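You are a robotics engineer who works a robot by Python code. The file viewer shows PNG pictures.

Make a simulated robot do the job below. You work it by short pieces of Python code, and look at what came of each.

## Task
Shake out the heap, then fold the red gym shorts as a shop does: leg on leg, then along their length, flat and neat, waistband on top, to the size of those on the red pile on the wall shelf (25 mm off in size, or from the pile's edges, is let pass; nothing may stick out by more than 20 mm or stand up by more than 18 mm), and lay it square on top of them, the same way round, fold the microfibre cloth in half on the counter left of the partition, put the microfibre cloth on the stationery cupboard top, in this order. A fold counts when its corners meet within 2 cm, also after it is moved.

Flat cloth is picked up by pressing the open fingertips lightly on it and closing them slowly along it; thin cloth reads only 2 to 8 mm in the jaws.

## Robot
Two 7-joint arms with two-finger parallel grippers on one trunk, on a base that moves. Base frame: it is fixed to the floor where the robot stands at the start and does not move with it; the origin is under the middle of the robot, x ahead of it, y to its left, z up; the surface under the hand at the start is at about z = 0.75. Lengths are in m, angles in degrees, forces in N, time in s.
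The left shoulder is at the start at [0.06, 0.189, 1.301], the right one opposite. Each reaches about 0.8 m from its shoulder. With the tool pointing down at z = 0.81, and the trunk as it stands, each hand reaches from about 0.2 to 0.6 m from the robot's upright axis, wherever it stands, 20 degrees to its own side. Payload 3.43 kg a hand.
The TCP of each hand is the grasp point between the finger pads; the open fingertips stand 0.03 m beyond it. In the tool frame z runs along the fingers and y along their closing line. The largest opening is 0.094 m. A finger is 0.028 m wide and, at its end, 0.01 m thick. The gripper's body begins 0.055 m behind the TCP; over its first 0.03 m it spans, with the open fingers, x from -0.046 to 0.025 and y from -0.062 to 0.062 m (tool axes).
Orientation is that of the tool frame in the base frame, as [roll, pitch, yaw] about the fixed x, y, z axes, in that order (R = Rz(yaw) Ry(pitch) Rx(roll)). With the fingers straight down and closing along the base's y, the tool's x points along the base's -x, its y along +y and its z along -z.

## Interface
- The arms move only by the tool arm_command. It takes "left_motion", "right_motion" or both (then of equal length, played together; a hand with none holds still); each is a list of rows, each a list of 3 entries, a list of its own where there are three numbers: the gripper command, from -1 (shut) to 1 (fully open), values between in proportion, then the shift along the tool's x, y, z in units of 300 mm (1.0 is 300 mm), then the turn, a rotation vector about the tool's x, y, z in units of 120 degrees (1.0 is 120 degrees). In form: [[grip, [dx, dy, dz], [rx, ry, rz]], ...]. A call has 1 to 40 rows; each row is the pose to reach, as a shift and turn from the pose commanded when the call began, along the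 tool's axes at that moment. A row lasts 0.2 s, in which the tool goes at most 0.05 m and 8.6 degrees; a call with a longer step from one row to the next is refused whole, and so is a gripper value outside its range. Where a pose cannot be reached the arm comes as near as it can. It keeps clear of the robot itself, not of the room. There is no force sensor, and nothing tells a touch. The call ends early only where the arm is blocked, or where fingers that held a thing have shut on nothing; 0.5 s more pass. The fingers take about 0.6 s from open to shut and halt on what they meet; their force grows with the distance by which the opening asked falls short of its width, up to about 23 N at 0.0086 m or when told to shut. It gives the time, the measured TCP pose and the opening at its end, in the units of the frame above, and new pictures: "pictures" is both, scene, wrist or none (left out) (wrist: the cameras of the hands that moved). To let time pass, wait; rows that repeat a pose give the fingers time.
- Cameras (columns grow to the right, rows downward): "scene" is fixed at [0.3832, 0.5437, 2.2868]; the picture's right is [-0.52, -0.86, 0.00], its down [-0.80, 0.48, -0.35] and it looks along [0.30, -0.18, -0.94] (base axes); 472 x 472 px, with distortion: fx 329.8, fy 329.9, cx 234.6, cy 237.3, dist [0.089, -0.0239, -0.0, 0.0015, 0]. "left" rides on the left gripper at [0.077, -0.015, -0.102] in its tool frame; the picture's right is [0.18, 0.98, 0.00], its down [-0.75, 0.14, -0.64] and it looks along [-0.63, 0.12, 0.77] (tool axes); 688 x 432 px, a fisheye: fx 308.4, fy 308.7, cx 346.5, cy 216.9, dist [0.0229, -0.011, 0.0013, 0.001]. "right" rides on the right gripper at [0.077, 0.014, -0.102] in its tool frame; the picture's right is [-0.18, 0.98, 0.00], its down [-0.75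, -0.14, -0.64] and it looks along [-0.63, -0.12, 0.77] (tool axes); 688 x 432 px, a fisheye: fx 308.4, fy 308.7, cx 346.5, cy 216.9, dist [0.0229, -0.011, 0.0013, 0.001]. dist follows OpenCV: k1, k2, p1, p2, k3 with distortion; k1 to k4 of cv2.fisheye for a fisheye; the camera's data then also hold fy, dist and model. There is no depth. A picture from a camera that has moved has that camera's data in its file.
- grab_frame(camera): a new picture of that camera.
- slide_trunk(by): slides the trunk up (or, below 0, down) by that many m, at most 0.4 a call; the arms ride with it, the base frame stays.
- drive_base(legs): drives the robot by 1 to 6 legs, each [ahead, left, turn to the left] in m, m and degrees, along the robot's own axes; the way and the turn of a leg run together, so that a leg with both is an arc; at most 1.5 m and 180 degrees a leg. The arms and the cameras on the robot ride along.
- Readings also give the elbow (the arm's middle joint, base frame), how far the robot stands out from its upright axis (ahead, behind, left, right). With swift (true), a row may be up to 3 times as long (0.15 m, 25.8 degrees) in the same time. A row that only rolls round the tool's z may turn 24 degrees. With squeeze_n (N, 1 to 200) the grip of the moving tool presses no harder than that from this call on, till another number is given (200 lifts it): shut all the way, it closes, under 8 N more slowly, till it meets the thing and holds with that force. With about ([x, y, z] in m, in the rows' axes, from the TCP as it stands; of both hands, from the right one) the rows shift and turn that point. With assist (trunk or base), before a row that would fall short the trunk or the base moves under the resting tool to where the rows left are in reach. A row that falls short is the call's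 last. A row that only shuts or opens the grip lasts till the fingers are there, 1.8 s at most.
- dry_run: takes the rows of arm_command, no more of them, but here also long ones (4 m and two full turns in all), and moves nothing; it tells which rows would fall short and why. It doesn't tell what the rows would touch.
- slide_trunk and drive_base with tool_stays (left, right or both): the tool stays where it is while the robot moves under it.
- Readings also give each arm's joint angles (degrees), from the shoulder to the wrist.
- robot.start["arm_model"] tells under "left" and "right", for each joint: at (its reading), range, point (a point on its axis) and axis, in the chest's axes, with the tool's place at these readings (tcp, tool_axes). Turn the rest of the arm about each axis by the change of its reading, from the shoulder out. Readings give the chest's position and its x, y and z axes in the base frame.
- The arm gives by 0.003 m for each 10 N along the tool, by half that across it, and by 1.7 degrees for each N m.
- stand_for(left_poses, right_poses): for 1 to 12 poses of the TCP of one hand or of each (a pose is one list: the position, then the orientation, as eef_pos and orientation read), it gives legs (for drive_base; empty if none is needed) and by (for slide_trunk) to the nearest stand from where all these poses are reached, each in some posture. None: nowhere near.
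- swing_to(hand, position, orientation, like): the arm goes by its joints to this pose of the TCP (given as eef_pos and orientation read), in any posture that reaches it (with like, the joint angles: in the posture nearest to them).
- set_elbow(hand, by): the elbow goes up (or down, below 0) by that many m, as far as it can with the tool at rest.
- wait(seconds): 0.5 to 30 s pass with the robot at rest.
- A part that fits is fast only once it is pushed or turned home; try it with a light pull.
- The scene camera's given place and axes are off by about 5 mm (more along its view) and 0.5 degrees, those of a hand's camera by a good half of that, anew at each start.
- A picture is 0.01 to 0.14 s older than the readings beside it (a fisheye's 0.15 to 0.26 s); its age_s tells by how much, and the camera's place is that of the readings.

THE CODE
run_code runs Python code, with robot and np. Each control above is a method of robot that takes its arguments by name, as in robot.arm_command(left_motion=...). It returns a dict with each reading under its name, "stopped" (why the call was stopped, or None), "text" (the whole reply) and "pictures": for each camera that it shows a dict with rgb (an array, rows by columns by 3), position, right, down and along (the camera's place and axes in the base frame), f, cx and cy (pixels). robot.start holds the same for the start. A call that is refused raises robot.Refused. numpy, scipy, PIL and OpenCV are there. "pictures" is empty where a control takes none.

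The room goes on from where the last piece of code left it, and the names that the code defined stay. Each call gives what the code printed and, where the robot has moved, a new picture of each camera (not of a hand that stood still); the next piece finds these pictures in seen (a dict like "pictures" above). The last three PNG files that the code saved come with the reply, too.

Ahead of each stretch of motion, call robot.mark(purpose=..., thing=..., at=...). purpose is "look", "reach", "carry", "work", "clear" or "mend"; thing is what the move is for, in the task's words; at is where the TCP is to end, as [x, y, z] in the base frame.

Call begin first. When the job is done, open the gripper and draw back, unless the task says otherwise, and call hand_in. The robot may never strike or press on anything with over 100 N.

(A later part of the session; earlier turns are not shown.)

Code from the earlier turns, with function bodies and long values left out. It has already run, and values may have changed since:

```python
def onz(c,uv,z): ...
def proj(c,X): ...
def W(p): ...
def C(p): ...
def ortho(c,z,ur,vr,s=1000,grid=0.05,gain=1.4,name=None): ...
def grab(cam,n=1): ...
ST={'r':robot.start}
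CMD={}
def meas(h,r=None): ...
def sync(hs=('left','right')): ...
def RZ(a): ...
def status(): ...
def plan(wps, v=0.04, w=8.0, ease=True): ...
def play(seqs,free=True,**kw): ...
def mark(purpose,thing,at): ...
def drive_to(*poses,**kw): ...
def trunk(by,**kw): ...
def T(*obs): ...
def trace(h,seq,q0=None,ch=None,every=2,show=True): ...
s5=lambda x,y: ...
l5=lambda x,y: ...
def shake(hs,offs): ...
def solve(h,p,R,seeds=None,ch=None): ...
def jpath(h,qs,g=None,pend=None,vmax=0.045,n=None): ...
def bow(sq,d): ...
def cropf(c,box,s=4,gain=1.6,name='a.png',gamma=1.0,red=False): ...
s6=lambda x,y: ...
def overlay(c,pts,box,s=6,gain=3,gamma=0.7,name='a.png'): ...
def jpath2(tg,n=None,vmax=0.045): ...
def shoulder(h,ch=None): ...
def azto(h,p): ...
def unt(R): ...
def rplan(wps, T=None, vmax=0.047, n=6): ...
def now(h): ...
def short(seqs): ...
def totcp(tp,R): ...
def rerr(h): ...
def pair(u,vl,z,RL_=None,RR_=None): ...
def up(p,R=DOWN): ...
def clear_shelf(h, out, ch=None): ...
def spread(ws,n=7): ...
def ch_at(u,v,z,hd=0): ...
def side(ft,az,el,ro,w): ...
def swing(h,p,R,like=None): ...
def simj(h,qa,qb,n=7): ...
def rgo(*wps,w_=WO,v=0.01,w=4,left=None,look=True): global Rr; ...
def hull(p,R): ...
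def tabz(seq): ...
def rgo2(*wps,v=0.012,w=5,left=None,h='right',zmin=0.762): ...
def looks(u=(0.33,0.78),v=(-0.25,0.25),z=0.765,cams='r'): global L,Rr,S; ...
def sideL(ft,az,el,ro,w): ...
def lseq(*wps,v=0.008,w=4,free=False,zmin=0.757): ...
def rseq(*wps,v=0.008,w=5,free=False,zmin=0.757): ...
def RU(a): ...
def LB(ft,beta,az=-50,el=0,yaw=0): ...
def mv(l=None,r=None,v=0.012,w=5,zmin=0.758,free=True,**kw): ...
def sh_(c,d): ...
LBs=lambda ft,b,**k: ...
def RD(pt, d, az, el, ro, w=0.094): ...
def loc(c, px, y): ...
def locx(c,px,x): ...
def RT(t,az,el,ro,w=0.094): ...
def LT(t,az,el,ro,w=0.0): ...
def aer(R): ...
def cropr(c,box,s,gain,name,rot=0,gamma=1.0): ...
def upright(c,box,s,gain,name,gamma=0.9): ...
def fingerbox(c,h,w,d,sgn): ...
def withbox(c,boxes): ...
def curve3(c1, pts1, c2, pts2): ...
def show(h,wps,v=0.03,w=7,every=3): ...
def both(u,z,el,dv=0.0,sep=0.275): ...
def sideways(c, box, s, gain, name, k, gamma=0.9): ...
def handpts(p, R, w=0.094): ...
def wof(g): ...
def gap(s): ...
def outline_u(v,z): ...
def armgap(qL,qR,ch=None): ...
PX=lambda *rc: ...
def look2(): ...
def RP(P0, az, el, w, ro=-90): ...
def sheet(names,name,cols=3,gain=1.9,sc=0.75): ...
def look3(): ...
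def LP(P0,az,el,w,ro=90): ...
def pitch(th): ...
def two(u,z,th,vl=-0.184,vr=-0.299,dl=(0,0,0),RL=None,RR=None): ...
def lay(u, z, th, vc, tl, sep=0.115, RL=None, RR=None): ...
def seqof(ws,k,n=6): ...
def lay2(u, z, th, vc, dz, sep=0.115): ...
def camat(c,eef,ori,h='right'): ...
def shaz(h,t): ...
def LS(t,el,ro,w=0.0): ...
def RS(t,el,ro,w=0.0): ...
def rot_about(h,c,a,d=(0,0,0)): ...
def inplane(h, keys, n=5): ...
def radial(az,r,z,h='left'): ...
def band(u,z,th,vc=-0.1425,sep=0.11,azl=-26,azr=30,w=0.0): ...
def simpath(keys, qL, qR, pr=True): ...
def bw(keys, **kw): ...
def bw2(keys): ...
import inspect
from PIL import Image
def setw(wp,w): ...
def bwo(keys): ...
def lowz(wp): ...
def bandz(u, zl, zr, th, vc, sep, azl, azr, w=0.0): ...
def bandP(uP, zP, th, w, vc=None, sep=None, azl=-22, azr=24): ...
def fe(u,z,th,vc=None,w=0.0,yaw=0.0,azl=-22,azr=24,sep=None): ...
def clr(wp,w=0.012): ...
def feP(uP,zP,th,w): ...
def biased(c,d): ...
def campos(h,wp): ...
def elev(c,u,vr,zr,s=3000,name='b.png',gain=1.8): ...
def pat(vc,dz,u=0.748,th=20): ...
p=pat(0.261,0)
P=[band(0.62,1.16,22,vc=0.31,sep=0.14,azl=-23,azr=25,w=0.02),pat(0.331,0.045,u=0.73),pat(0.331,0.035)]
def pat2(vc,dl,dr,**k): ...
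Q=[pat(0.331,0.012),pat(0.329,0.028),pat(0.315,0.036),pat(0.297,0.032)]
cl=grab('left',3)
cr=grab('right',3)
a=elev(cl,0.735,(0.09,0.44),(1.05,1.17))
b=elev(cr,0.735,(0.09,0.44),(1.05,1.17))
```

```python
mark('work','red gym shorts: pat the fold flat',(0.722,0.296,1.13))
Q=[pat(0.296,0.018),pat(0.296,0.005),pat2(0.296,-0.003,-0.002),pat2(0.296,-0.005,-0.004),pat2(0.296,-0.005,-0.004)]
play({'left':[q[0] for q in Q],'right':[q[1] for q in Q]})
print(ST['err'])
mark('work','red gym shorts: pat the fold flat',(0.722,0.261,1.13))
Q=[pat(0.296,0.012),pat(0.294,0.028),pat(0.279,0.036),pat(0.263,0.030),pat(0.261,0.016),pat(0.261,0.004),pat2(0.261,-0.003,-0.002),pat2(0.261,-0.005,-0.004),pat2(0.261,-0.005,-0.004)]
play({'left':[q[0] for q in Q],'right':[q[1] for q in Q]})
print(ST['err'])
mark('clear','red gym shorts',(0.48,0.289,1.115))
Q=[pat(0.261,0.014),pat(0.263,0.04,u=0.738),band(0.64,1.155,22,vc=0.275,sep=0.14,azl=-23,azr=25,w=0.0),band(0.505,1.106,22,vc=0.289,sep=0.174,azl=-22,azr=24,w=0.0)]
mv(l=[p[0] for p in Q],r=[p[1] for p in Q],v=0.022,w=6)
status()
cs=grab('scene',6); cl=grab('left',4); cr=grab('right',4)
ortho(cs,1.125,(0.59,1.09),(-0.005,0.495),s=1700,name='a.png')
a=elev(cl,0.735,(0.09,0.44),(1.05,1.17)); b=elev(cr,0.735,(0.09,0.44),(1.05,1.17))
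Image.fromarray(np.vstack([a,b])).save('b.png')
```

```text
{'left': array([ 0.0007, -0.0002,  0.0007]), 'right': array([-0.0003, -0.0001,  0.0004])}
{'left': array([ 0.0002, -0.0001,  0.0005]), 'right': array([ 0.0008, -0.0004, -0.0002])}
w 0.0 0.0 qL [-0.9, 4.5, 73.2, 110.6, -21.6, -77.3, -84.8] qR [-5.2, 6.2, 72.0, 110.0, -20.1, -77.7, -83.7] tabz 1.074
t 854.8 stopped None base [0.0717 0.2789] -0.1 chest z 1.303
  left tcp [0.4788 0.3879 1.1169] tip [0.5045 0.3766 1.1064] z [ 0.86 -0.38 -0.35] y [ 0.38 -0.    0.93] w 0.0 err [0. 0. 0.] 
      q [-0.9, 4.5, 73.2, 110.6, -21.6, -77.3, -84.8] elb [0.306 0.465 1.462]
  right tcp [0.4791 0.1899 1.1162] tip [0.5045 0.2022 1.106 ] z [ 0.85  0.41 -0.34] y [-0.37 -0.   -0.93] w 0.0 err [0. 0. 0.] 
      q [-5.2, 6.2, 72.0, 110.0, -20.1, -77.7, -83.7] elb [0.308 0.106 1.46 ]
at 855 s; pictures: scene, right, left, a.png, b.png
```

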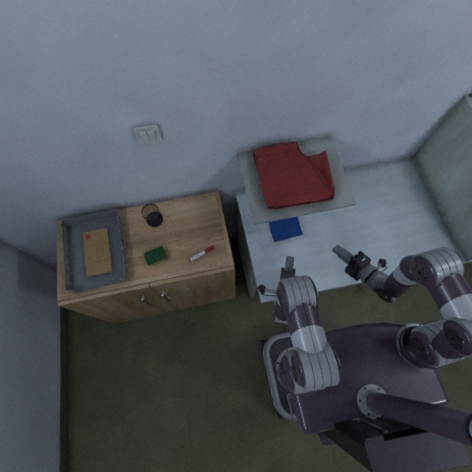

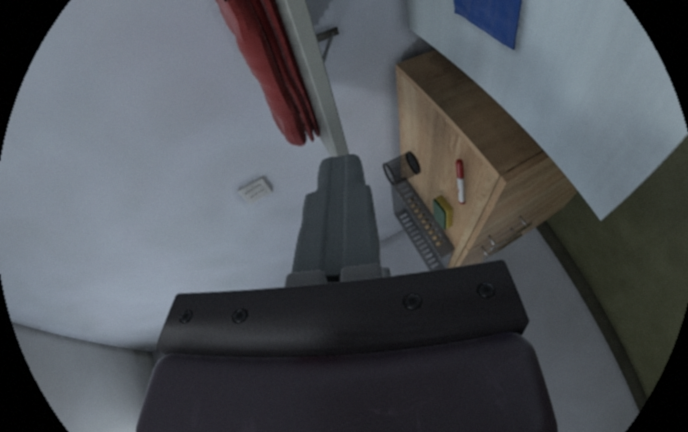

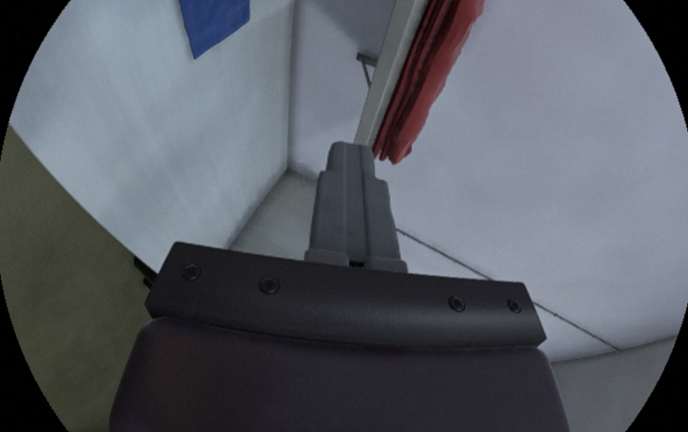

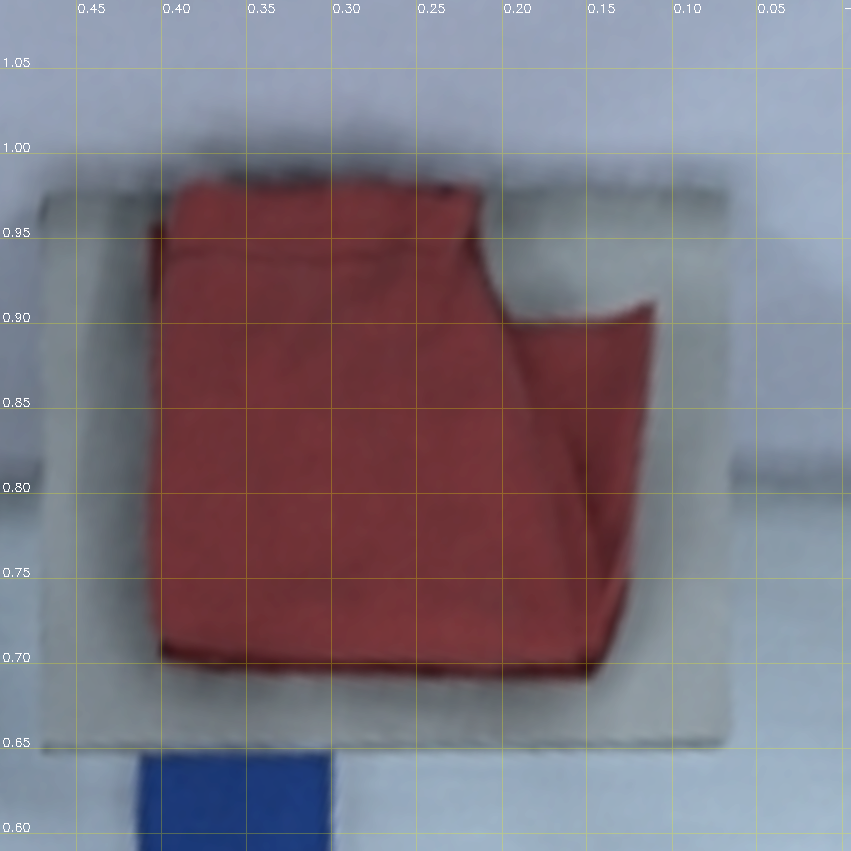

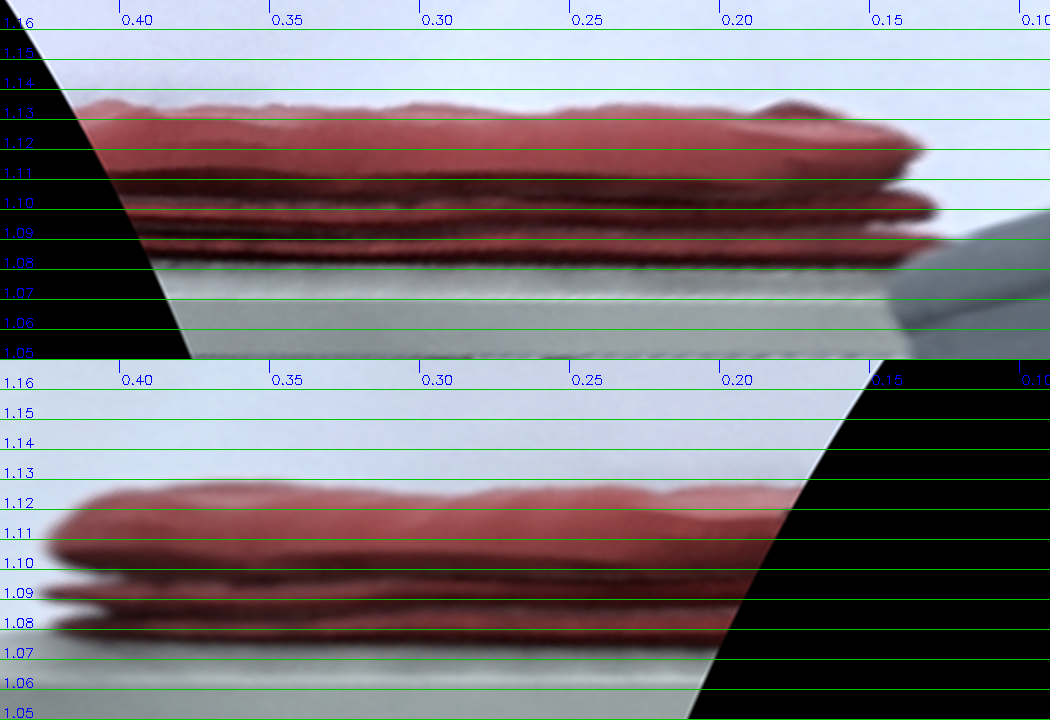

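```python
s2=biased(cs,(0.006,0.010,0))
pk=proj(cl,W(np.array([0.735,0.176,1.136])))[0]; print(pk)
print('hem corner',T((cl,tuple(pk)),(s2,(324.6,149.8))))
for name,p in [('hem corner',(0.92,0.124,1.13)),('mid outer edge',(0.84,0.133,1.12)),('band R',(0.98,0.23,1.13)),('band L',(0.98,0.39,1.13))]:
    r=np.array(p)-C(cl['position']); t=(0.735-C(cl['position'])[0])/r[0]; r2=np.array(p)-C(cr['position']); t2=(0.735-C(cr['position'])[0])/r2[0]
    print(name,np.round(C(cl['position'])+t*r,3),np.round(C(cr['position'])+t2*r2,3))
sideways(cl,(370,0,500,170),6,2.0,'c.png',-1)
```

```text
[410.4631 151.3155]
hem corner (array([0.8735, 0.1009, 1.1439]), [0.0449, 0.0449])
hem corner [0.735 0.26  1.13 ] [0.735 0.107 1.128]
mid outer edge [0.735 0.222 1.122] [0.735 0.119 1.121]
band R [0.735 0.345 1.129] [0.735 0.164 1.128]
band L [0.735 0.436 1.129] [0.735 0.254 1.128]
at 855 s; pictures: c.png
```

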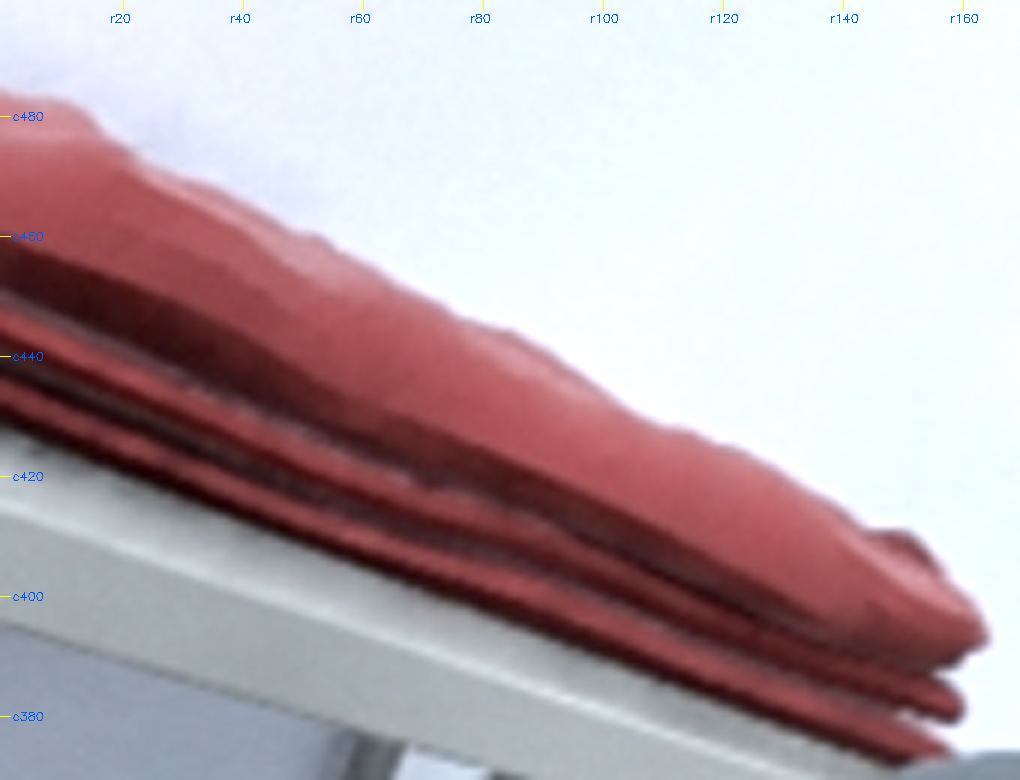

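```python
sync()
def tp(h,u,v,zlow,th=63,az=20):
    a,b=band(u,1.2,th,vc=0.0,sep=0.0,azl=-az,azr=az,w=0.0)
    wp=a if h=='left' else b
    wp=(wp[0]+np.array([0,v,0]),wp[1],wp[2])
    return (wp[0]+np.array([0,0,zlow-lowz(wp)[2]]),wp[1],wp[2])
A=(tp('left',0.60,0.385,1.17,55,24),tp('right',0.595,0.155,1.165,55,24))
show('left',[A[0]]); show('right',[A[1]])
for h,pts in (('left',[(0.79,0.392,1.111),(0.87,0.39,1.111),(0.962,0.385,1.107),(0.962,0.345,1.107)]),('right',[(0.772,0.155,1.103),(0.85,0.135,1.092),(0.908,0.131,1.092),(0.966,0.235,1.10)])):
    for p in pts:
        wp=tp(h,*p); H=np.array(handpts(wp[0],wp[1],0.0)); t=wp[0]+wp[1][:,2]*0.03
        far=H[np.linalg.norm(H-t,axis=1)>0.06]
        wr=t-wp[1][:,2]*0.235
        sh=lambda ch: np.array([0.25+0.058,0.279+(0.189 if h=='left' else -0.189),ch+0.21])
        print(h,p,'maxu %.3f body z %.3f'%(H[:,0].max(),far[:,2].min()),'dist',[round(np.linalg.norm(wr-sh(ch)),3) for ch in (1.303,1.2,1.13)])
```

```text
left rows 6 short []
0 [ -1.   3.  70. 112. -22. -72. -82.] err 0.000 0.0 elb [0.3  0.47 1.47] wr [0.31 0.47 1.2 ]
3 [  2.   7.  38. 112. -52. -32. -44.] err 0.000 0.0 elb [0.29 0.47 1.55] wr [0.42 0.48 1.31]
5 [  2.  19.  16. 112. -87. -25.  -5.] err 0.000 0.0 elb [0.3  0.48 1.56] wr [0.48 0.48 1.36]
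shelf 0.154
right rows 6 short []
0 [ -4.   5.  69. 111. -22. -73. -82.] err 0.000 0.0 elb [0.31 0.1  1.47] wr [0.32 0.1  1.2 ]
3 [  4.   8.  38. 113. -55. -33. -44.] err 0.000 0.0 elb [0.29 0.08 1.55] wr [0.42 0.07 1.31]
5 [  5.  18.  17. 112. -88. -27.  -7.] err 0.000 0.0 elb [0.3  0.08 1.56] wr [0.47 0.06 1.35]
shelf 0.153
left (0.79, 0.392, 1.111) maxu 0.813 body z 1.155 dist [np.float64(0.429), np.float64(0.393), np.float64(0.382)]
left (0.87, 0.39, 1.111) maxu 0.893 body z 1.155 dist [np.float64(0.502), np.float64(0.471), np.float64(0.462)]
left (0.962, 0.385, 1.107) maxu 0.985 body z 1.151 dist [np.float64(0.589), np.float64(0.562), np.float64(0.554)]
left (0.962, 0.345, 1.107) maxu 0.985 body z 1.151 dist [np.float64(0.59), np.float64(0.564), np.float64(0.556)]
right (0.772, 0.155, 1.103) maxu 0.795 body z 1.147 dist [np.float64(0.418), np.float64(0.378), np.float64(0.365)]
right (0.85, 0.135, 1.092) maxu 0.873 body z 1.136 dist [np.float64(0.493), np.float64(0.457), np.float64(0.445)]
right (0.908, 0.131, 1.092) maxu 0.931 body z 1.136 dist [np.float64(0.546), np.float64(0.514), np.float64(0.503)]
right (0.966, 0.235, 1.1) maxu 0.989 body z 1.144 dist [np.float64(0.599), np.float64(0.571), np.float64(0.563)]
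at 855 s; pictures: scene
```

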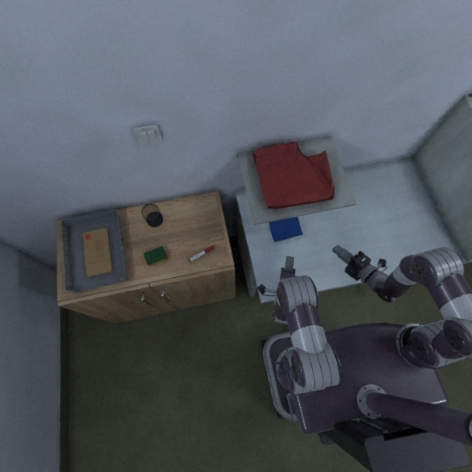

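```python
mark('reach','red gym shorts: pat the edges flat',(0.76,0.27,1.2))
A=(tp('left',0.61,0.392,1.165,58,22),tp('right',0.595,0.155,1.158,58,22))
mv(l=[A[0]],r=[A[1]],v=0.03,w=7)
drive_to((0.243,0.279,0))
status()
```

```text
w 0.0 0.0 qL [2.1, 24.0, 8.8, 112.5, -97.8, -23.1, 6.8] qR [3.7, 21.5, 12.2, 114.1, -92.9, -24.0, -0.2] tabz 1.082
t 858.9 stopped None base [0.2459 0.2792] -0.1 chest z 1.3029
  left tcp [0.7674 0.4032 1.1976] tip [0.7821 0.392  1.174 ] z [ 0.49 -0.37 -0.79] y [0.85 0.   0.53] w 0.0 err [0. 0. 0.] 
      q [2.1, 23.8, 9.0, 112.7, -97.5, -23.2, 6.5] elb [0.483 0.473 1.563]
  right tcp [0.7528 0.1433 1.1921] tip [0.7675 0.1545 1.1685] z [ 0.49  0.37 -0.79] y [-0.85  0.   -0.53] w 0.0 err [0. 0. 0.] 
      q [3.7, 21.5, 11.9, 114.4, -93.7, -24.0, 0.6] elb [0.476 0.078 1.565]
at 859 s; pictures: scene, right, left
```

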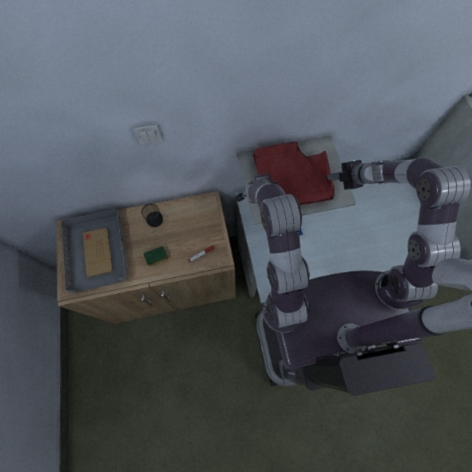

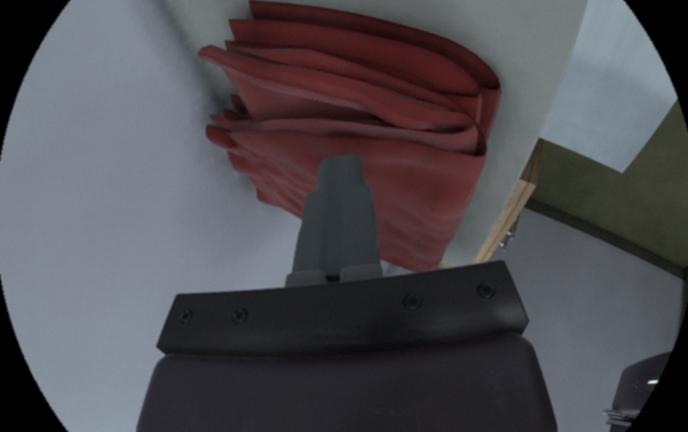

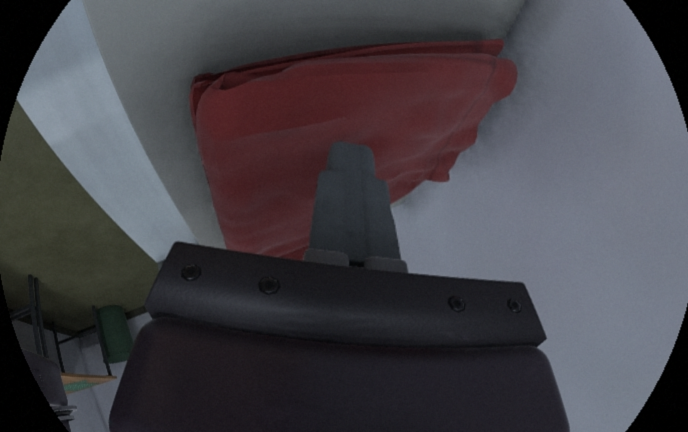

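```python
cs=grab('scene',6); cl=grab('left',3); cr=grab('right',3)
s2=biased(cs,(0.006,0.010,0))
print('hem corner',T((cr,(199,52)),(s2,(324.6,149.8))))
print('band R',T((cr,(206,131)),(cl,(448,180))),T((cr,(206,131)),(s2,(296,140.8))))
for px,z in [((226,42),1.108),((230,20),1.098),((251,2),1.087),((300,71),1.12),((380,101),1.115),((300,120),1.125),((380,123),1.128),((440,132),1.125),((400,141),1.13)]:
    print(px,z,np.round(C(onz(cr,px,z)),3))
cropf(cr,(190,0,510,210),s=3.5,gain=2.0,name='b.png')
cropf(cl,(180,20,530,260),s=3,gain=2.0,name='c.png')
```

```text
hem corner (array([0.9164, 0.1247, 1.1252]), [0.0039, 0.0039])
band R (array([0.9783, 0.2292, 1.1348]), [0.0044, 0.0044]) (array([0.9803, 0.2291, 1.1317]), [0.0029, 0.0029])
(226, 42) 1.108 [[0.897 0.128 1.108]]
(230, 20) 1.098 [[0.894 0.115 1.098]]
(251, 2) 1.087 [[0.878 0.106 1.087]]
(300, 71) 1.12 [[0.823 0.14  1.12 ]]
(380, 101) 1.115 [[0.773 0.158 1.115]]
(300, 120) 1.125 [[0.835 0.183 1.125]]
(380, 123) 1.128 [[0.768 0.162 1.128]]
(440, 132) 1.125 [[0.733 0.159 1.125]]
(400, 141) 1.13 [[0.755 0.171 1.13 ]]
at 859 s; pictures: b.png, c.png
```

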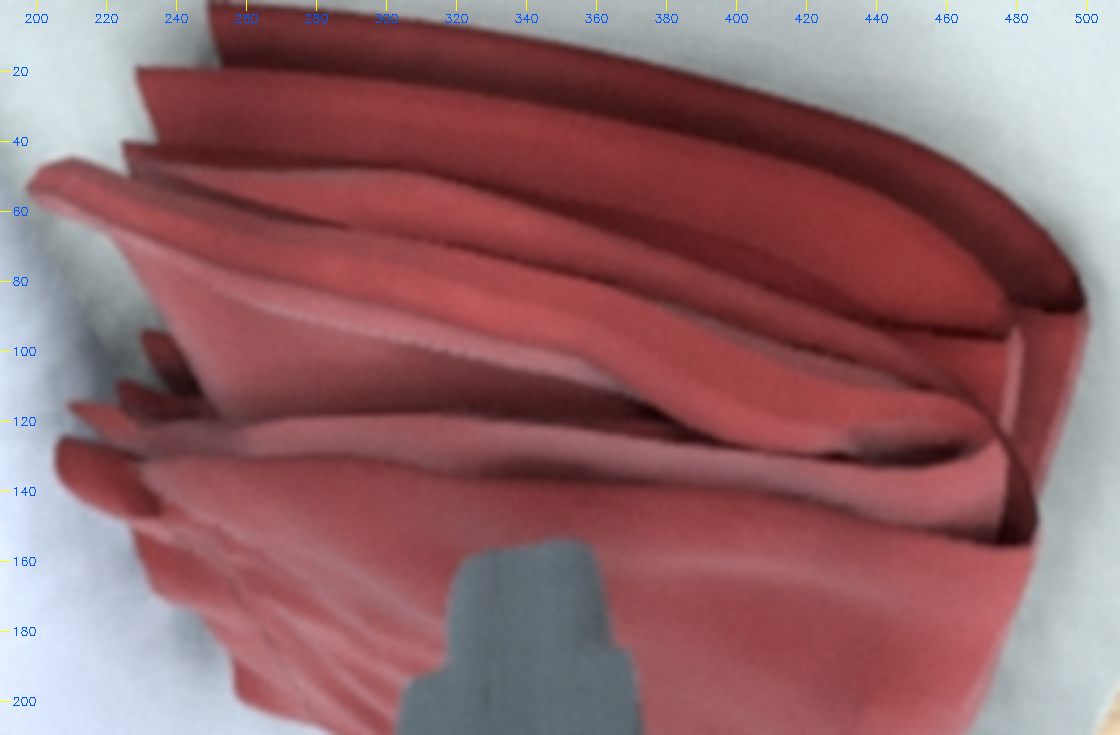

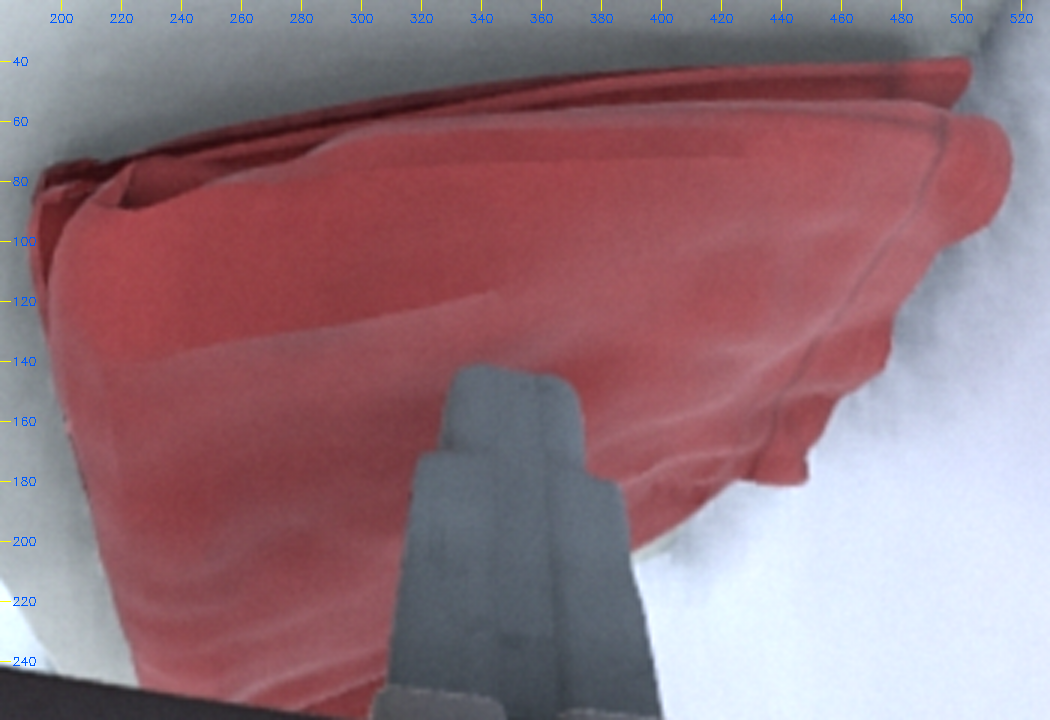

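```python
def pats(Lp,Rp,th=63,az=20,hop=1.143):
    for (l,r) in zip(Lp,Rp):
        mark('work','red gym shorts: pat the edges flat',(r[0]-0.013,r[1]-0.01,r[2]+0.034))
        up_=(tp('left',l[0]-0.004,l[1],hop+0.007,th,az),tp('right',r[0]-0.004,r[1],hop,th,az))
        sl=plan([up_[0]],v=0.025,w=6) if False else None
        Q=[]
        cl_,cr_=CMD['left'],CMD['right']
        zl=lowz((cl_[0],cl_[1],-1))[2]; zr=lowz((cr_[0],cr_[1],-1))[2]
        if zr<hop-0.01:
            for f in (0.45,0.9):
                Q.append(((cl_[0]+np.array([0,0,f*(hop+0.007-zl)]),cl_[1],-1.0),(cr_[0]+np.array([0,0,f*(hop-zr)]),cr_[1],-1.0)))
            Q.append(((0.5*(Q[-1][0][0]+up_[0][0])+[0,0,0.006],up_[0][1],-1.0),(0.5*(Q[-1][1][0]+up_[1][0])+[0,0,0.006],up_[1][1],-1.0)))
        Q.append(up_)
        for f in (0.45,0.8,1.0,1.0):
            Q.append((tp('left',l[0],l[1],hop+0.007+f*(l[2]-hop-0.007),th,az),tp('right',r[0],r[1],hop+f*(r[2]-hop),th,az)))
        play({'left':[q[0] for q in Q],'right':[q[1] for q in Q]})
        print(l,r,np.round(ST['err']['left'],4),np.round(ST['err']['right'],4),ST['r'].get('stopped'))
print(type(CMD['left']),len(CMD['left']))
pats([(0.785,0.398,1.111),(0.83,0.398,1.111)],[(0.772,0.162,1.103),(0.825,0.143,1.093)],th=61,az=21)
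status()
```

```text
<class 'tuple'> 2
(0.785, 0.398, 1.111) (0.772, 0.162, 1.103) [-0.0002  0.0006 -0.0001] [ 0.0001  0.0001 -0.0003] None
(0.83, 0.398, 1.111) (0.825, 0.143, 1.093) [ 0.0003 -0.0005  0.0004] [0.0003 0.0004 0.0026] None
t 862.0 stopped None base [0.2458 0.2793] -0.1 chest z 1.3031
  left tcp [0.8168 0.4083 1.1451] tip [0.8303 0.3975 1.1206] z [ 0.45 -0.36 -0.82] y [ 0.87 -0.01  0.49] w 0.0 err [0. 0. 0.] 
      q [2.1, 38.9, 5.6, 100.6, -105.7, -22.7, 14.7] elb [0.539 0.475 1.516]
  right tcp [0.8117 0.1327 1.1293] tip [0.8253 0.1434 1.1048] z [ 0.45  0.36 -0.82] y [-0.87 -0.   -0.49] w 0.0 err [0. 0. 0.] 
      q [4.1, 39.5, 8.0, 100.2, -100.9, -23.5, 7.8] elb [0.543 0.072 1.508]
at 862 s; pictures: scene, right, left
```

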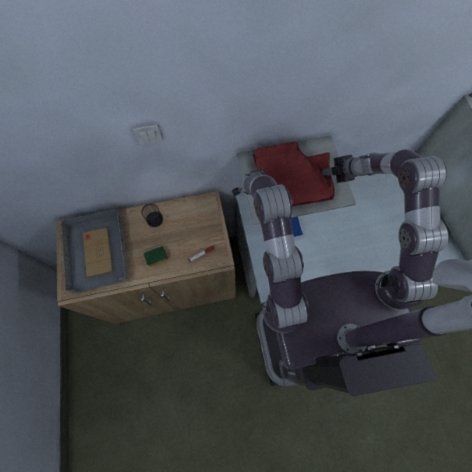

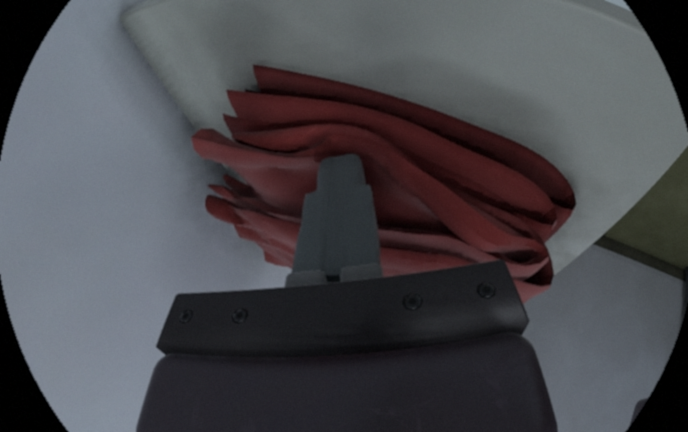

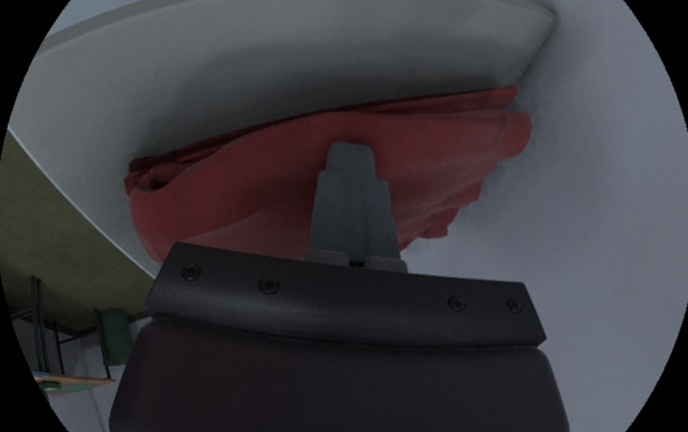

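```python
pats([(0.87,0.397,1.110),(0.905,0.395,1.109)],[(0.868,0.135,1.094),(0.904,0.131,1.094)],th=61,az=21)
up_=(tp('left',0.90,0.393,1.155,57,21),tp('right',0.895,0.145,1.15,57,21))
mid=(tp('left',0.904,0.395,1.135,61,21),tp('right',0.903,0.131,1.125,61,21))
mark('reach','red gym shorts: pat the waistband flat',(0.885,0.14,1.185))
mv(l=[mid[0],up_[0]],r=[mid[1],up_[1]],v=0.02,w=6)
status()
cs=grab('scene',4); cl=grab('left',3); cr=grab('right',3)
cropf(cr,(190,0,560,260),s=3,gain=2.0,name='b.png')
```

```text
(0.87, 0.397, 1.11) (0.868, 0.135, 1.094) [-0.0001  0.0001 -0.0001] [-0.0003 -0.0006 -0.0006] None
(0.905, 0.395, 1.109) (0.904, 0.131, 1.094) [-0.0001 -0.0003  0.0001] [ 0.0003  0.0007 -0.0009] None
w 0.0 0.0 qL [1.5, 45.7, -2.0, 88.2, -123.2, -26.6, 34.9] qR [3.5, 45.7, -1.4, 88.5, -122.5, -27.8, 32.5] tabz 1.144
t 867.9 stopped None base [0.2458 0.2793] -0.1 chest z 1.3028
  left tcp [0.884  0.4046 1.1887] tip [0.8992 0.3937 1.1653] z [ 0.51 -0.36 -0.78] y [0.84 0.   0.55] w 0.0 err [0. 0. 0.] 
      q [1.5, 45.7, -2.0, 88.2, -123.2, -26.6, 34.9] elb [0.552 0.473 1.505]
  right tcp [0.8786 0.1343 1.1826] tip [0.8936 0.1451 1.159 ] z [ 0.5   0.36 -0.79] y [-0.84  0.   -0.54] w 0.0 err [0. 0. 0.] 
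      q [3.5, 45.7, -1.4, 88.5, -122.5, -27.8, 32.5] elb [0.551 0.074 1.504]
at 868 s; pictures: scene, right, left, b.png
```

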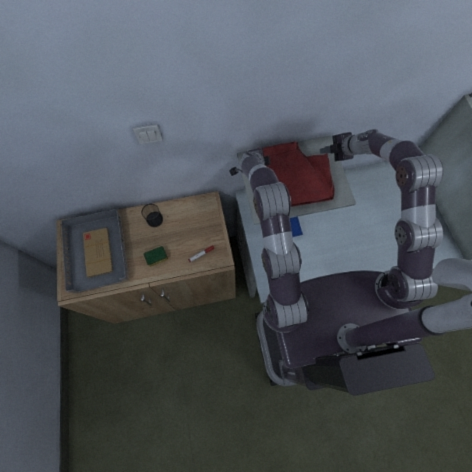

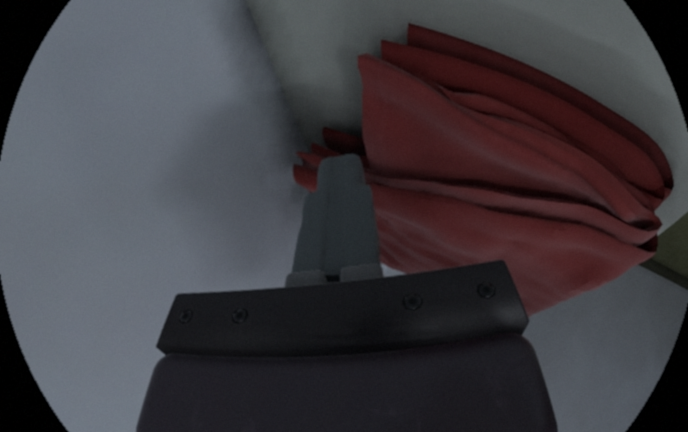

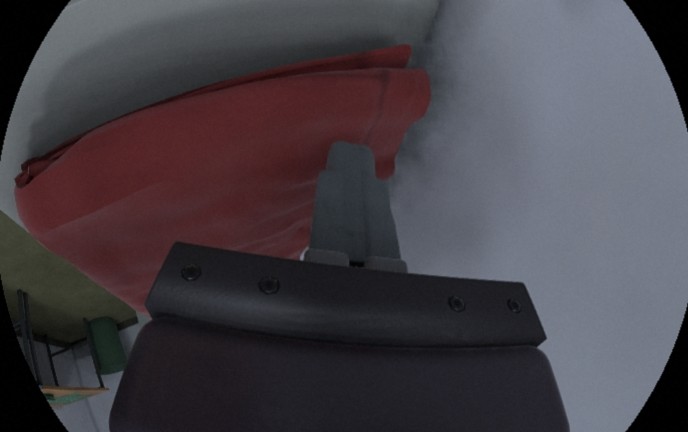

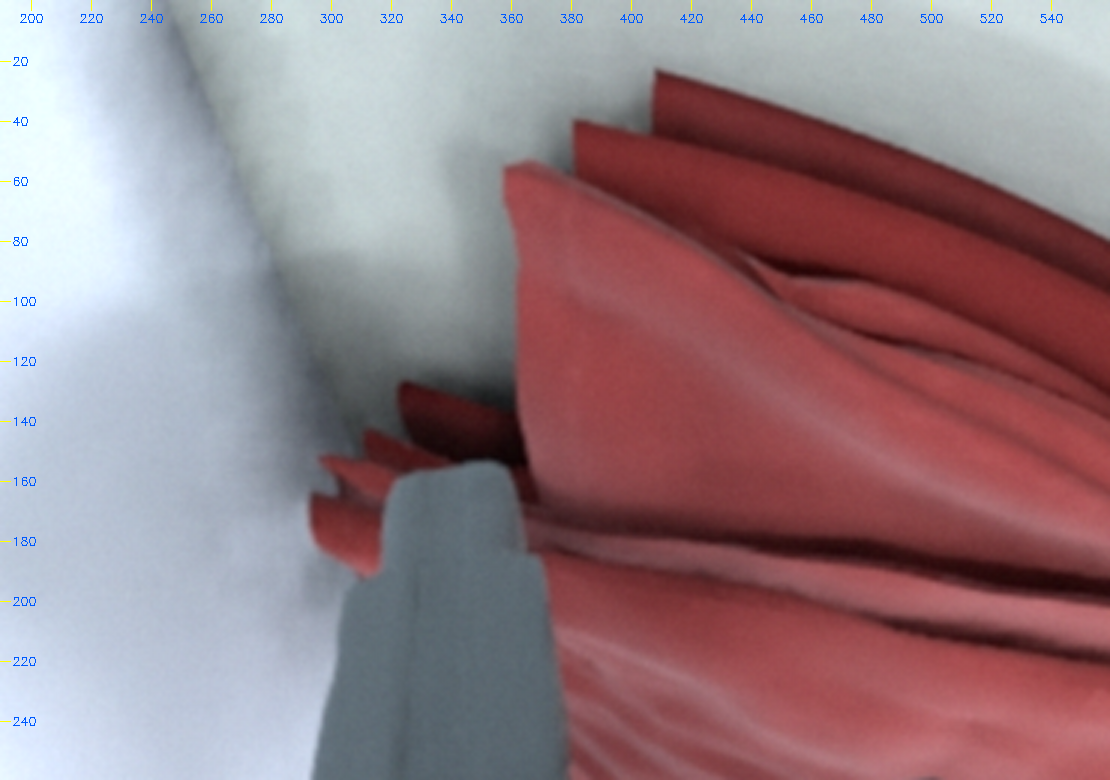

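```python
cropf(cs,(285,128,345,205),s=10,gain=1.9,name='a.png')
s2=biased(cs,(0.006,0.010,0))
mark('reach','red gym shorts: pat the waistband flat',(0.885,0.14,1.185))
trunk(-0.15,tool_stays='both')
status()
print([l for l in ST['r']['text'].split('\n') if 'reach' in l or 'short' in l])
```

```text
t 870.8 stopped None base [0.2458 0.2793] -0.1 chest z 1.1534
  left tcp [0.8833 0.4048 1.1898] tip [0.8986 0.3939 1.1664] z [ 0.51 -0.36 -0.78] y [ 0.84 -0.    0.55] w 0.0 err [0. 0. 0.] 
      q [1.5, 36.7, -6.6, 77.7, -147.6, -44.2, 64.3] elb [0.508 0.473 1.401]
  right tcp [0.8784 0.1348 1.1832] tip [0.8934 0.1457 1.1596] z [ 0.5   0.36 -0.79] y [-0.84  0.   -0.54] w 0.0 err [0. 0. 0.] 
      q [3.4, 39.4, -12.2, 81.9, -146.1, -44.7, 61.3] elb [0.506 0.078 1.402]
[]
at 871 s; pictures: scene, a.png
```

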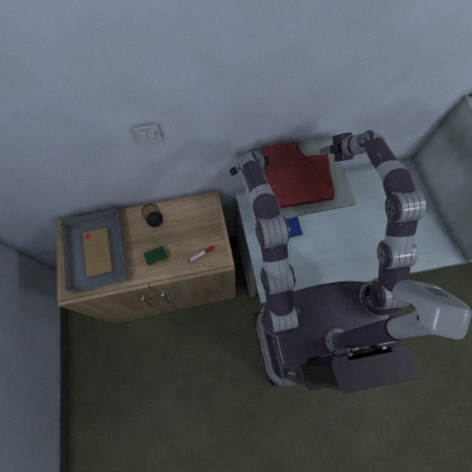

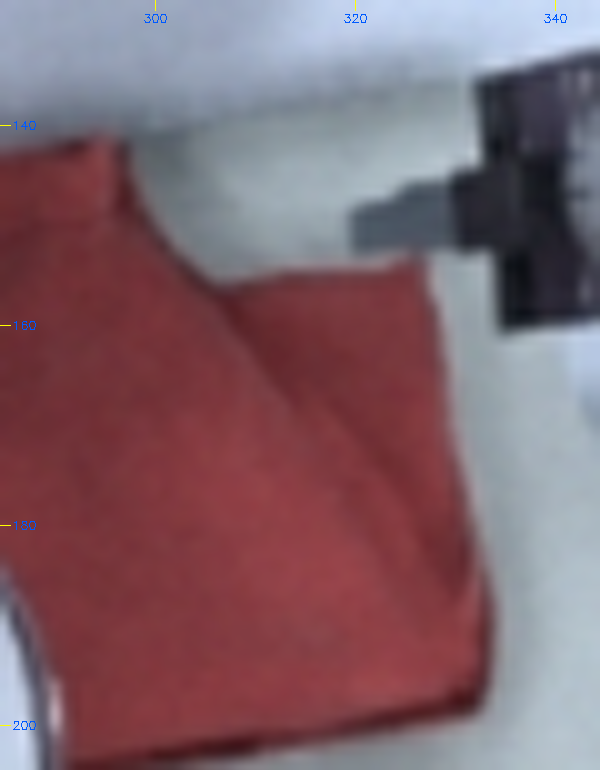

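```python
print('hem corner',T((cr,(360,55)),(s2,(326.6,153))))
sync()
L0,R0=(0.962,0.388,1.108),(0.966,0.238,1.101)
mark('work','red gym shorts: pat the waistband flat',(0.95,0.228,1.135))
P=[(tp('left',0.935,0.39,1.158,56,21),tp('right',0.935,0.205,1.155,56,21)),(tp('left',0.960,0.388,1.15,56,21),tp('right',0.964,0.238,1.146,56,21))]
mv(l=[p[0] for p in P],r=[p[1] for p in P],v=0.025,w=6)
Q=[(tp('left',L0[0],L0[1],1.15+f*(L0[2]-1.15),56,21),tp('right',R0[0],R0[1],1.146+f*(R0[2]-1.146),56,21)) for f in (0.4,0.75,1,1)]
play({'left':[q[0] for q in Q],'right':[q[1] for q in Q]})
status(); print(ST['err'])
```

```text
hem corner (array([0.9082, 0.1127, 1.1119]), [0.0031, 0.0031])
w 0.0 0.0 qL [0.6, 53.2, -10.5, 54.6, -153.0, -52.4, 72.1] qR [-6.9, 57.6, -15.0, 53.5, -157.3, -50.0, 80.6] tabz 1.179
t 874.0 stopped None base [0.2458 0.2793] -0.1 chest z 1.1538
  left tcp [0.946  0.3991 1.1403] tip [0.9616 0.3881 1.1172] z [ 0.52 -0.36 -0.77] y [0.83 0.   0.56] w 0.0 err [0. 0. 0.] 
      q [0.8, 52.2, -7.1, 60.3, -148.5, -45.2, 66.1] elb [0.565 0.471 1.339]
  right tcp [0.9499 0.2267 1.1344] tip [0.9657 0.2375 1.1112] z [ 0.52  0.36 -0.77] y [-0.83 -0.   -0.56] w 0.0 err [0. 0. 0.] 
      q [-6.9, 56.9, -12.0, 59.5, -153.9, -42.3, 75.8] elb [0.57  0.121 1.328]
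{'left': array([-0.0004,  0.0003, -0.0007]), 'right': array([-0.0004, -0.0006,  0.0004])}
at 874 s; pictures: scene, right, left
```

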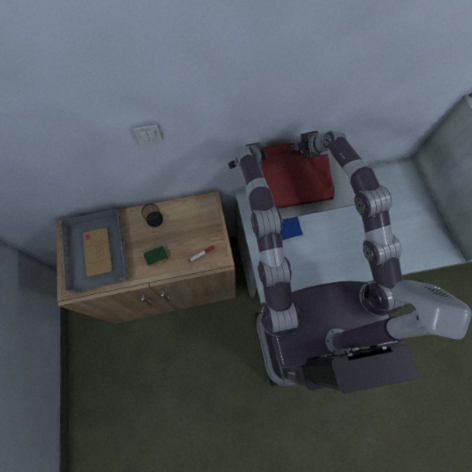

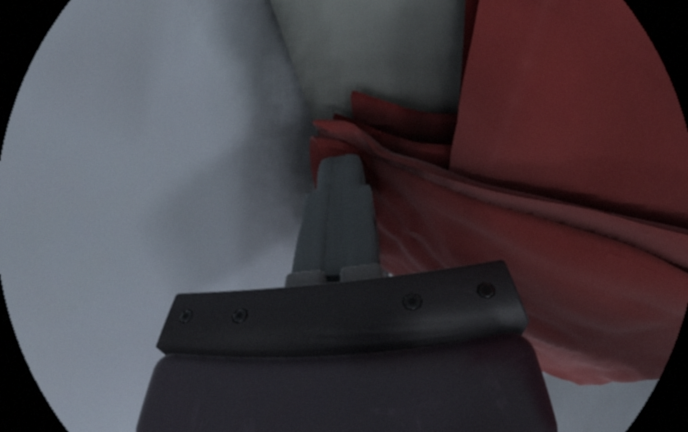

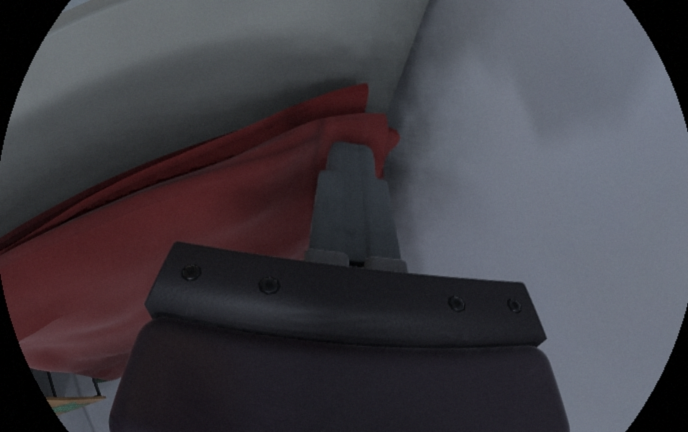

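```python
mark('clear','red gym shorts',(0.53,0.285,1.105))
P=[(tp('left',0.961,0.388,1.13,56,21),tp('right',0.965,0.238,1.125,56,21)),(tp('left',0.952,0.388,1.16,55,21),tp('right',0.956,0.236,1.156,55,21)),
   band(0.85,1.188,47,vc=0.30,sep=0.17,azl=-21,azr=21,w=0.0),band(0.73,1.19,35,vc=0.285,sep=0.19,azl=-20,azr=20,w=0.0)]
mv(l=[p[0] for p in P],r=[p[1] for p in P],v=0.025,w=6)
drive_to((0.07,0.279,0))
cl=grab('left',1); print(cl['position'][2])
trunk(round(1.128-cl['position'][2],3))
status()
cs=grab('scene',6); cl=grab('left',4); cr=grab('right',4)
ortho(cs,1.12,(0.59,1.09),(-0.005,0.495),s=1700,name='a.png')
a=elev(cl,0.735,(0.09,0.44),(1.05,1.17)); b=elev(cr,0.735,(0.09,0.44),(1.05,1.17))
Image.fromarray(np.vstack([a,b])).save('b.png')
```

```text
w 0.0 0.0 qL [-2.1, -11.3, 15.6, 126.0, -72.3, -18.8, -17.2] qR [-5.2, -8.6, 11.3, 127.8, -68.6, -16.9, -19.2] tabz 1.144
1.2336
t 881.5 stopped None base [0.0685 0.2823] 0.0 chest z 1.048
  left tcp [0.5297 0.3901 1.1001] tip [0.5528 0.38   1.0839] z [ 0.77 -0.34 -0.54] y [0.57 0.   0.82] w 0.0 err [0. 0. 0.] 
      q [-2.0, -11.8, 16.5, 125.5, -72.5, -18.9, -17.0] elb [0.142 0.467 1.359]
  right tcp [0.53   0.1818 1.1017] tip [0.5531 0.1921 1.0855] z [ 0.77  0.34 -0.54] y [-0.58 -0.   -0.82] w 0.0 err [0. 0. 0.] 
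      q [-5.1, -9.3, 12.5, 127.1, -69.2, -16.9, -18.6] elb [0.144 0.093 1.362]
at 882 s; pictures: scene, right, left, a.png, b.png
```

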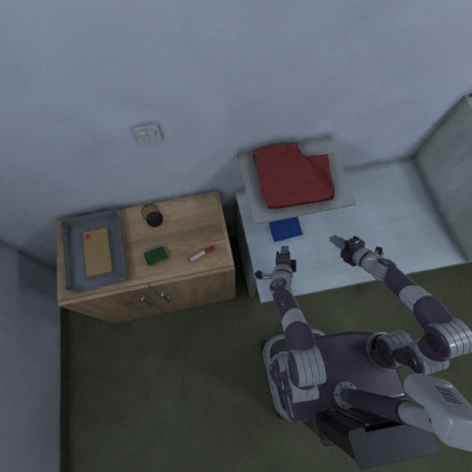

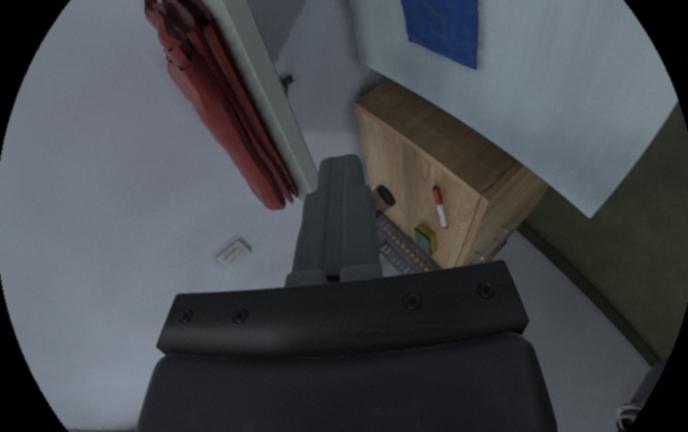

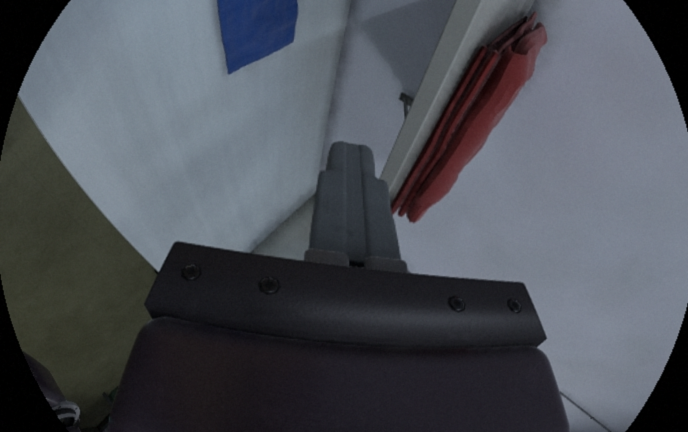

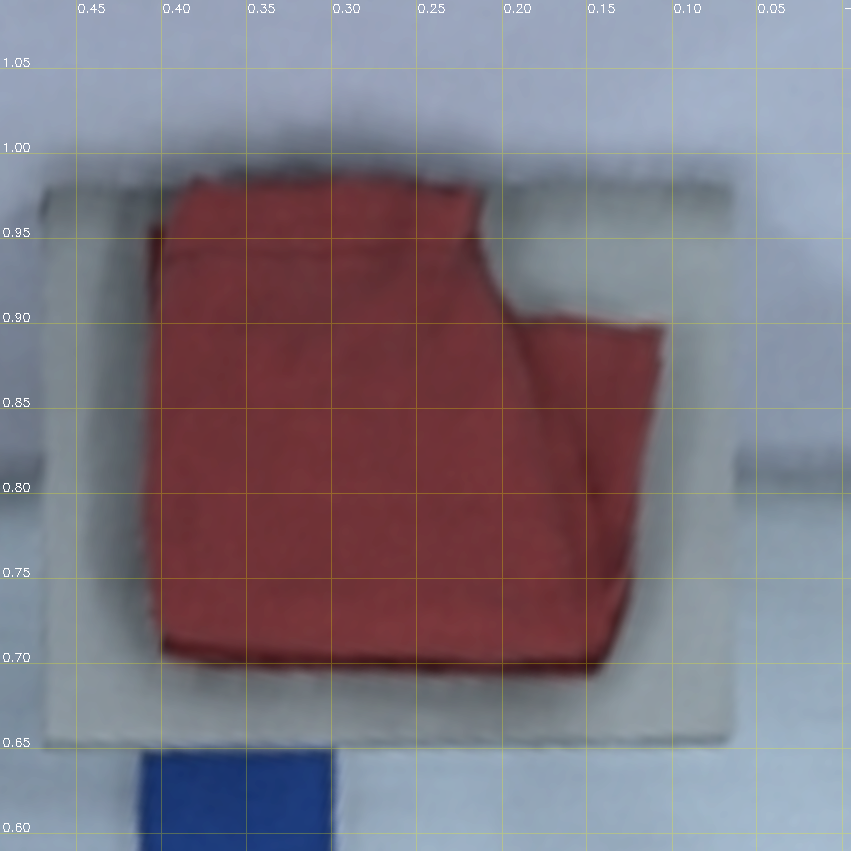

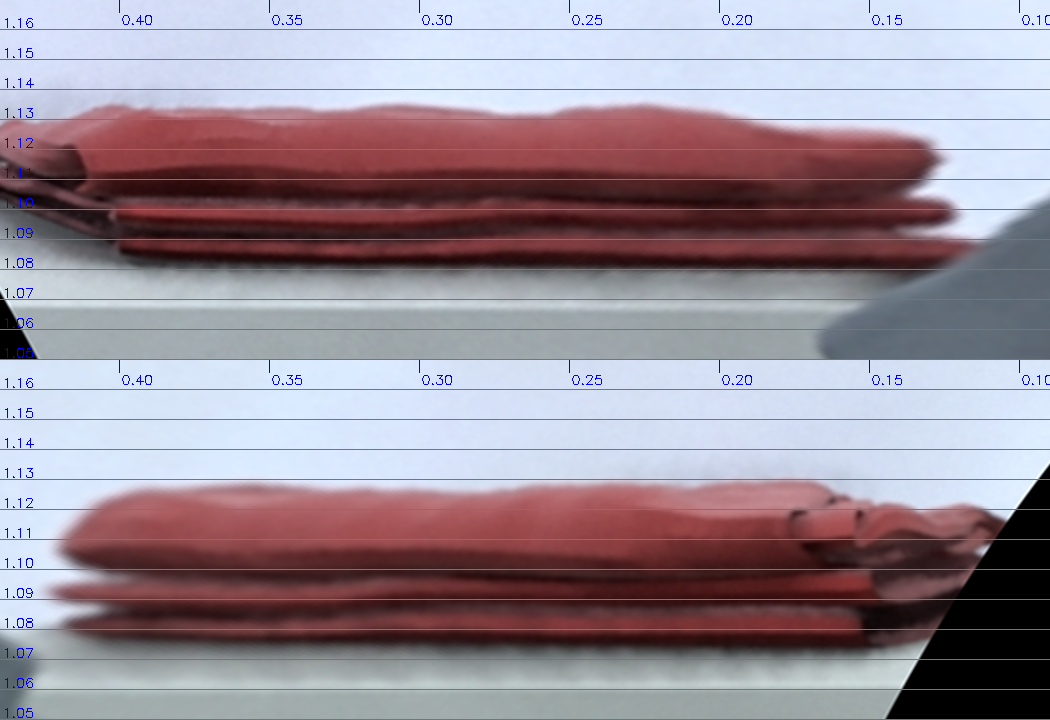

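```python
def recam(h,cnow,tcp,R):
    p0,R0=meas(h)[:2]
    o=R0.T@(C(cnow['position'])-p0)
    c2=dict(cnow); c2['position']=W(np.array(tcp)+R@o)
    for k in ('right','down','along'):
        c2[k]=W(R@(R0.T@C(np.array(cnow[k]))))
    return c2
print(meas('right'))
r1=recam('right',cr,(0.7528,0.1433,1.1921),RZ(-0.1)@tp('right',0.6,0.1,1.1,58,22)[1]); r2=recam('right',cr,(0.8786,0.1343,1.1826),tp('right',0.6,0.1,1.1,57,21)[1])
l1=recam('left',cl,(0.7674,0.4032,1.1976),RZ(-0.1)@tp('left',0.6,0.1,1.1,58,22)[1]); l2=recam('left',cl,(0.884,0.4046,1.1887),tp('left',0.6,0.1,1.1,57,21)[1])
s2=biased(cs,(0.006,0.010,0))
print('pile top corner',T((r1,(229,19)),(r2,(381,40))), np.round(proj(s2,W(T((r1,(229,19)),(r2,(381,40)))[0])),1))
print('pile low corner',T((r1,(249,1)),(r2,(408,23))), np.round(proj(s2,W(T((r1,(249,1)),(r2,(408,23)))[0])),1))
print('band L sticking',T((l1,(502,39)),(l2,(410,45))))
print('pile top FR',T((r1,(478,95)),(r2,(668,197))), 'low FR',T((r1,(498,88)),(r2,(673,185))))
cropf(cs,(245,130,345,212),s=10,gain=1.9,name='a.png')
```

```text
(array([0.53  , 0.1818, 1.1017]), array([[ 0.2785, -0.5756,  0.7688],
       [-0.9402, -0.0001,  0.3405],
       [-0.1959, -0.8177, -0.5412]]))
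pile top corner (array([0.904 , 0.1157, 1.0914]), [0.0017, 0.0017]) [[325.  157.6]]
pile low corner (array([0.8936, 0.11  , 1.0753]), [0.0009, 0.0009]) [[326.  161.7]]
band L sticking (array([0.9851, 0.4113, 1.0978]), [0.0015, 0.0015])
pile top FR (array([0.7192, 0.1458, 1.0997]), [0.0015, 0.0015]) low FR (array([0.7097, 0.1495, 1.0832]), [0.0015, 0.0015])
at 882 s; pictures: a.png
```

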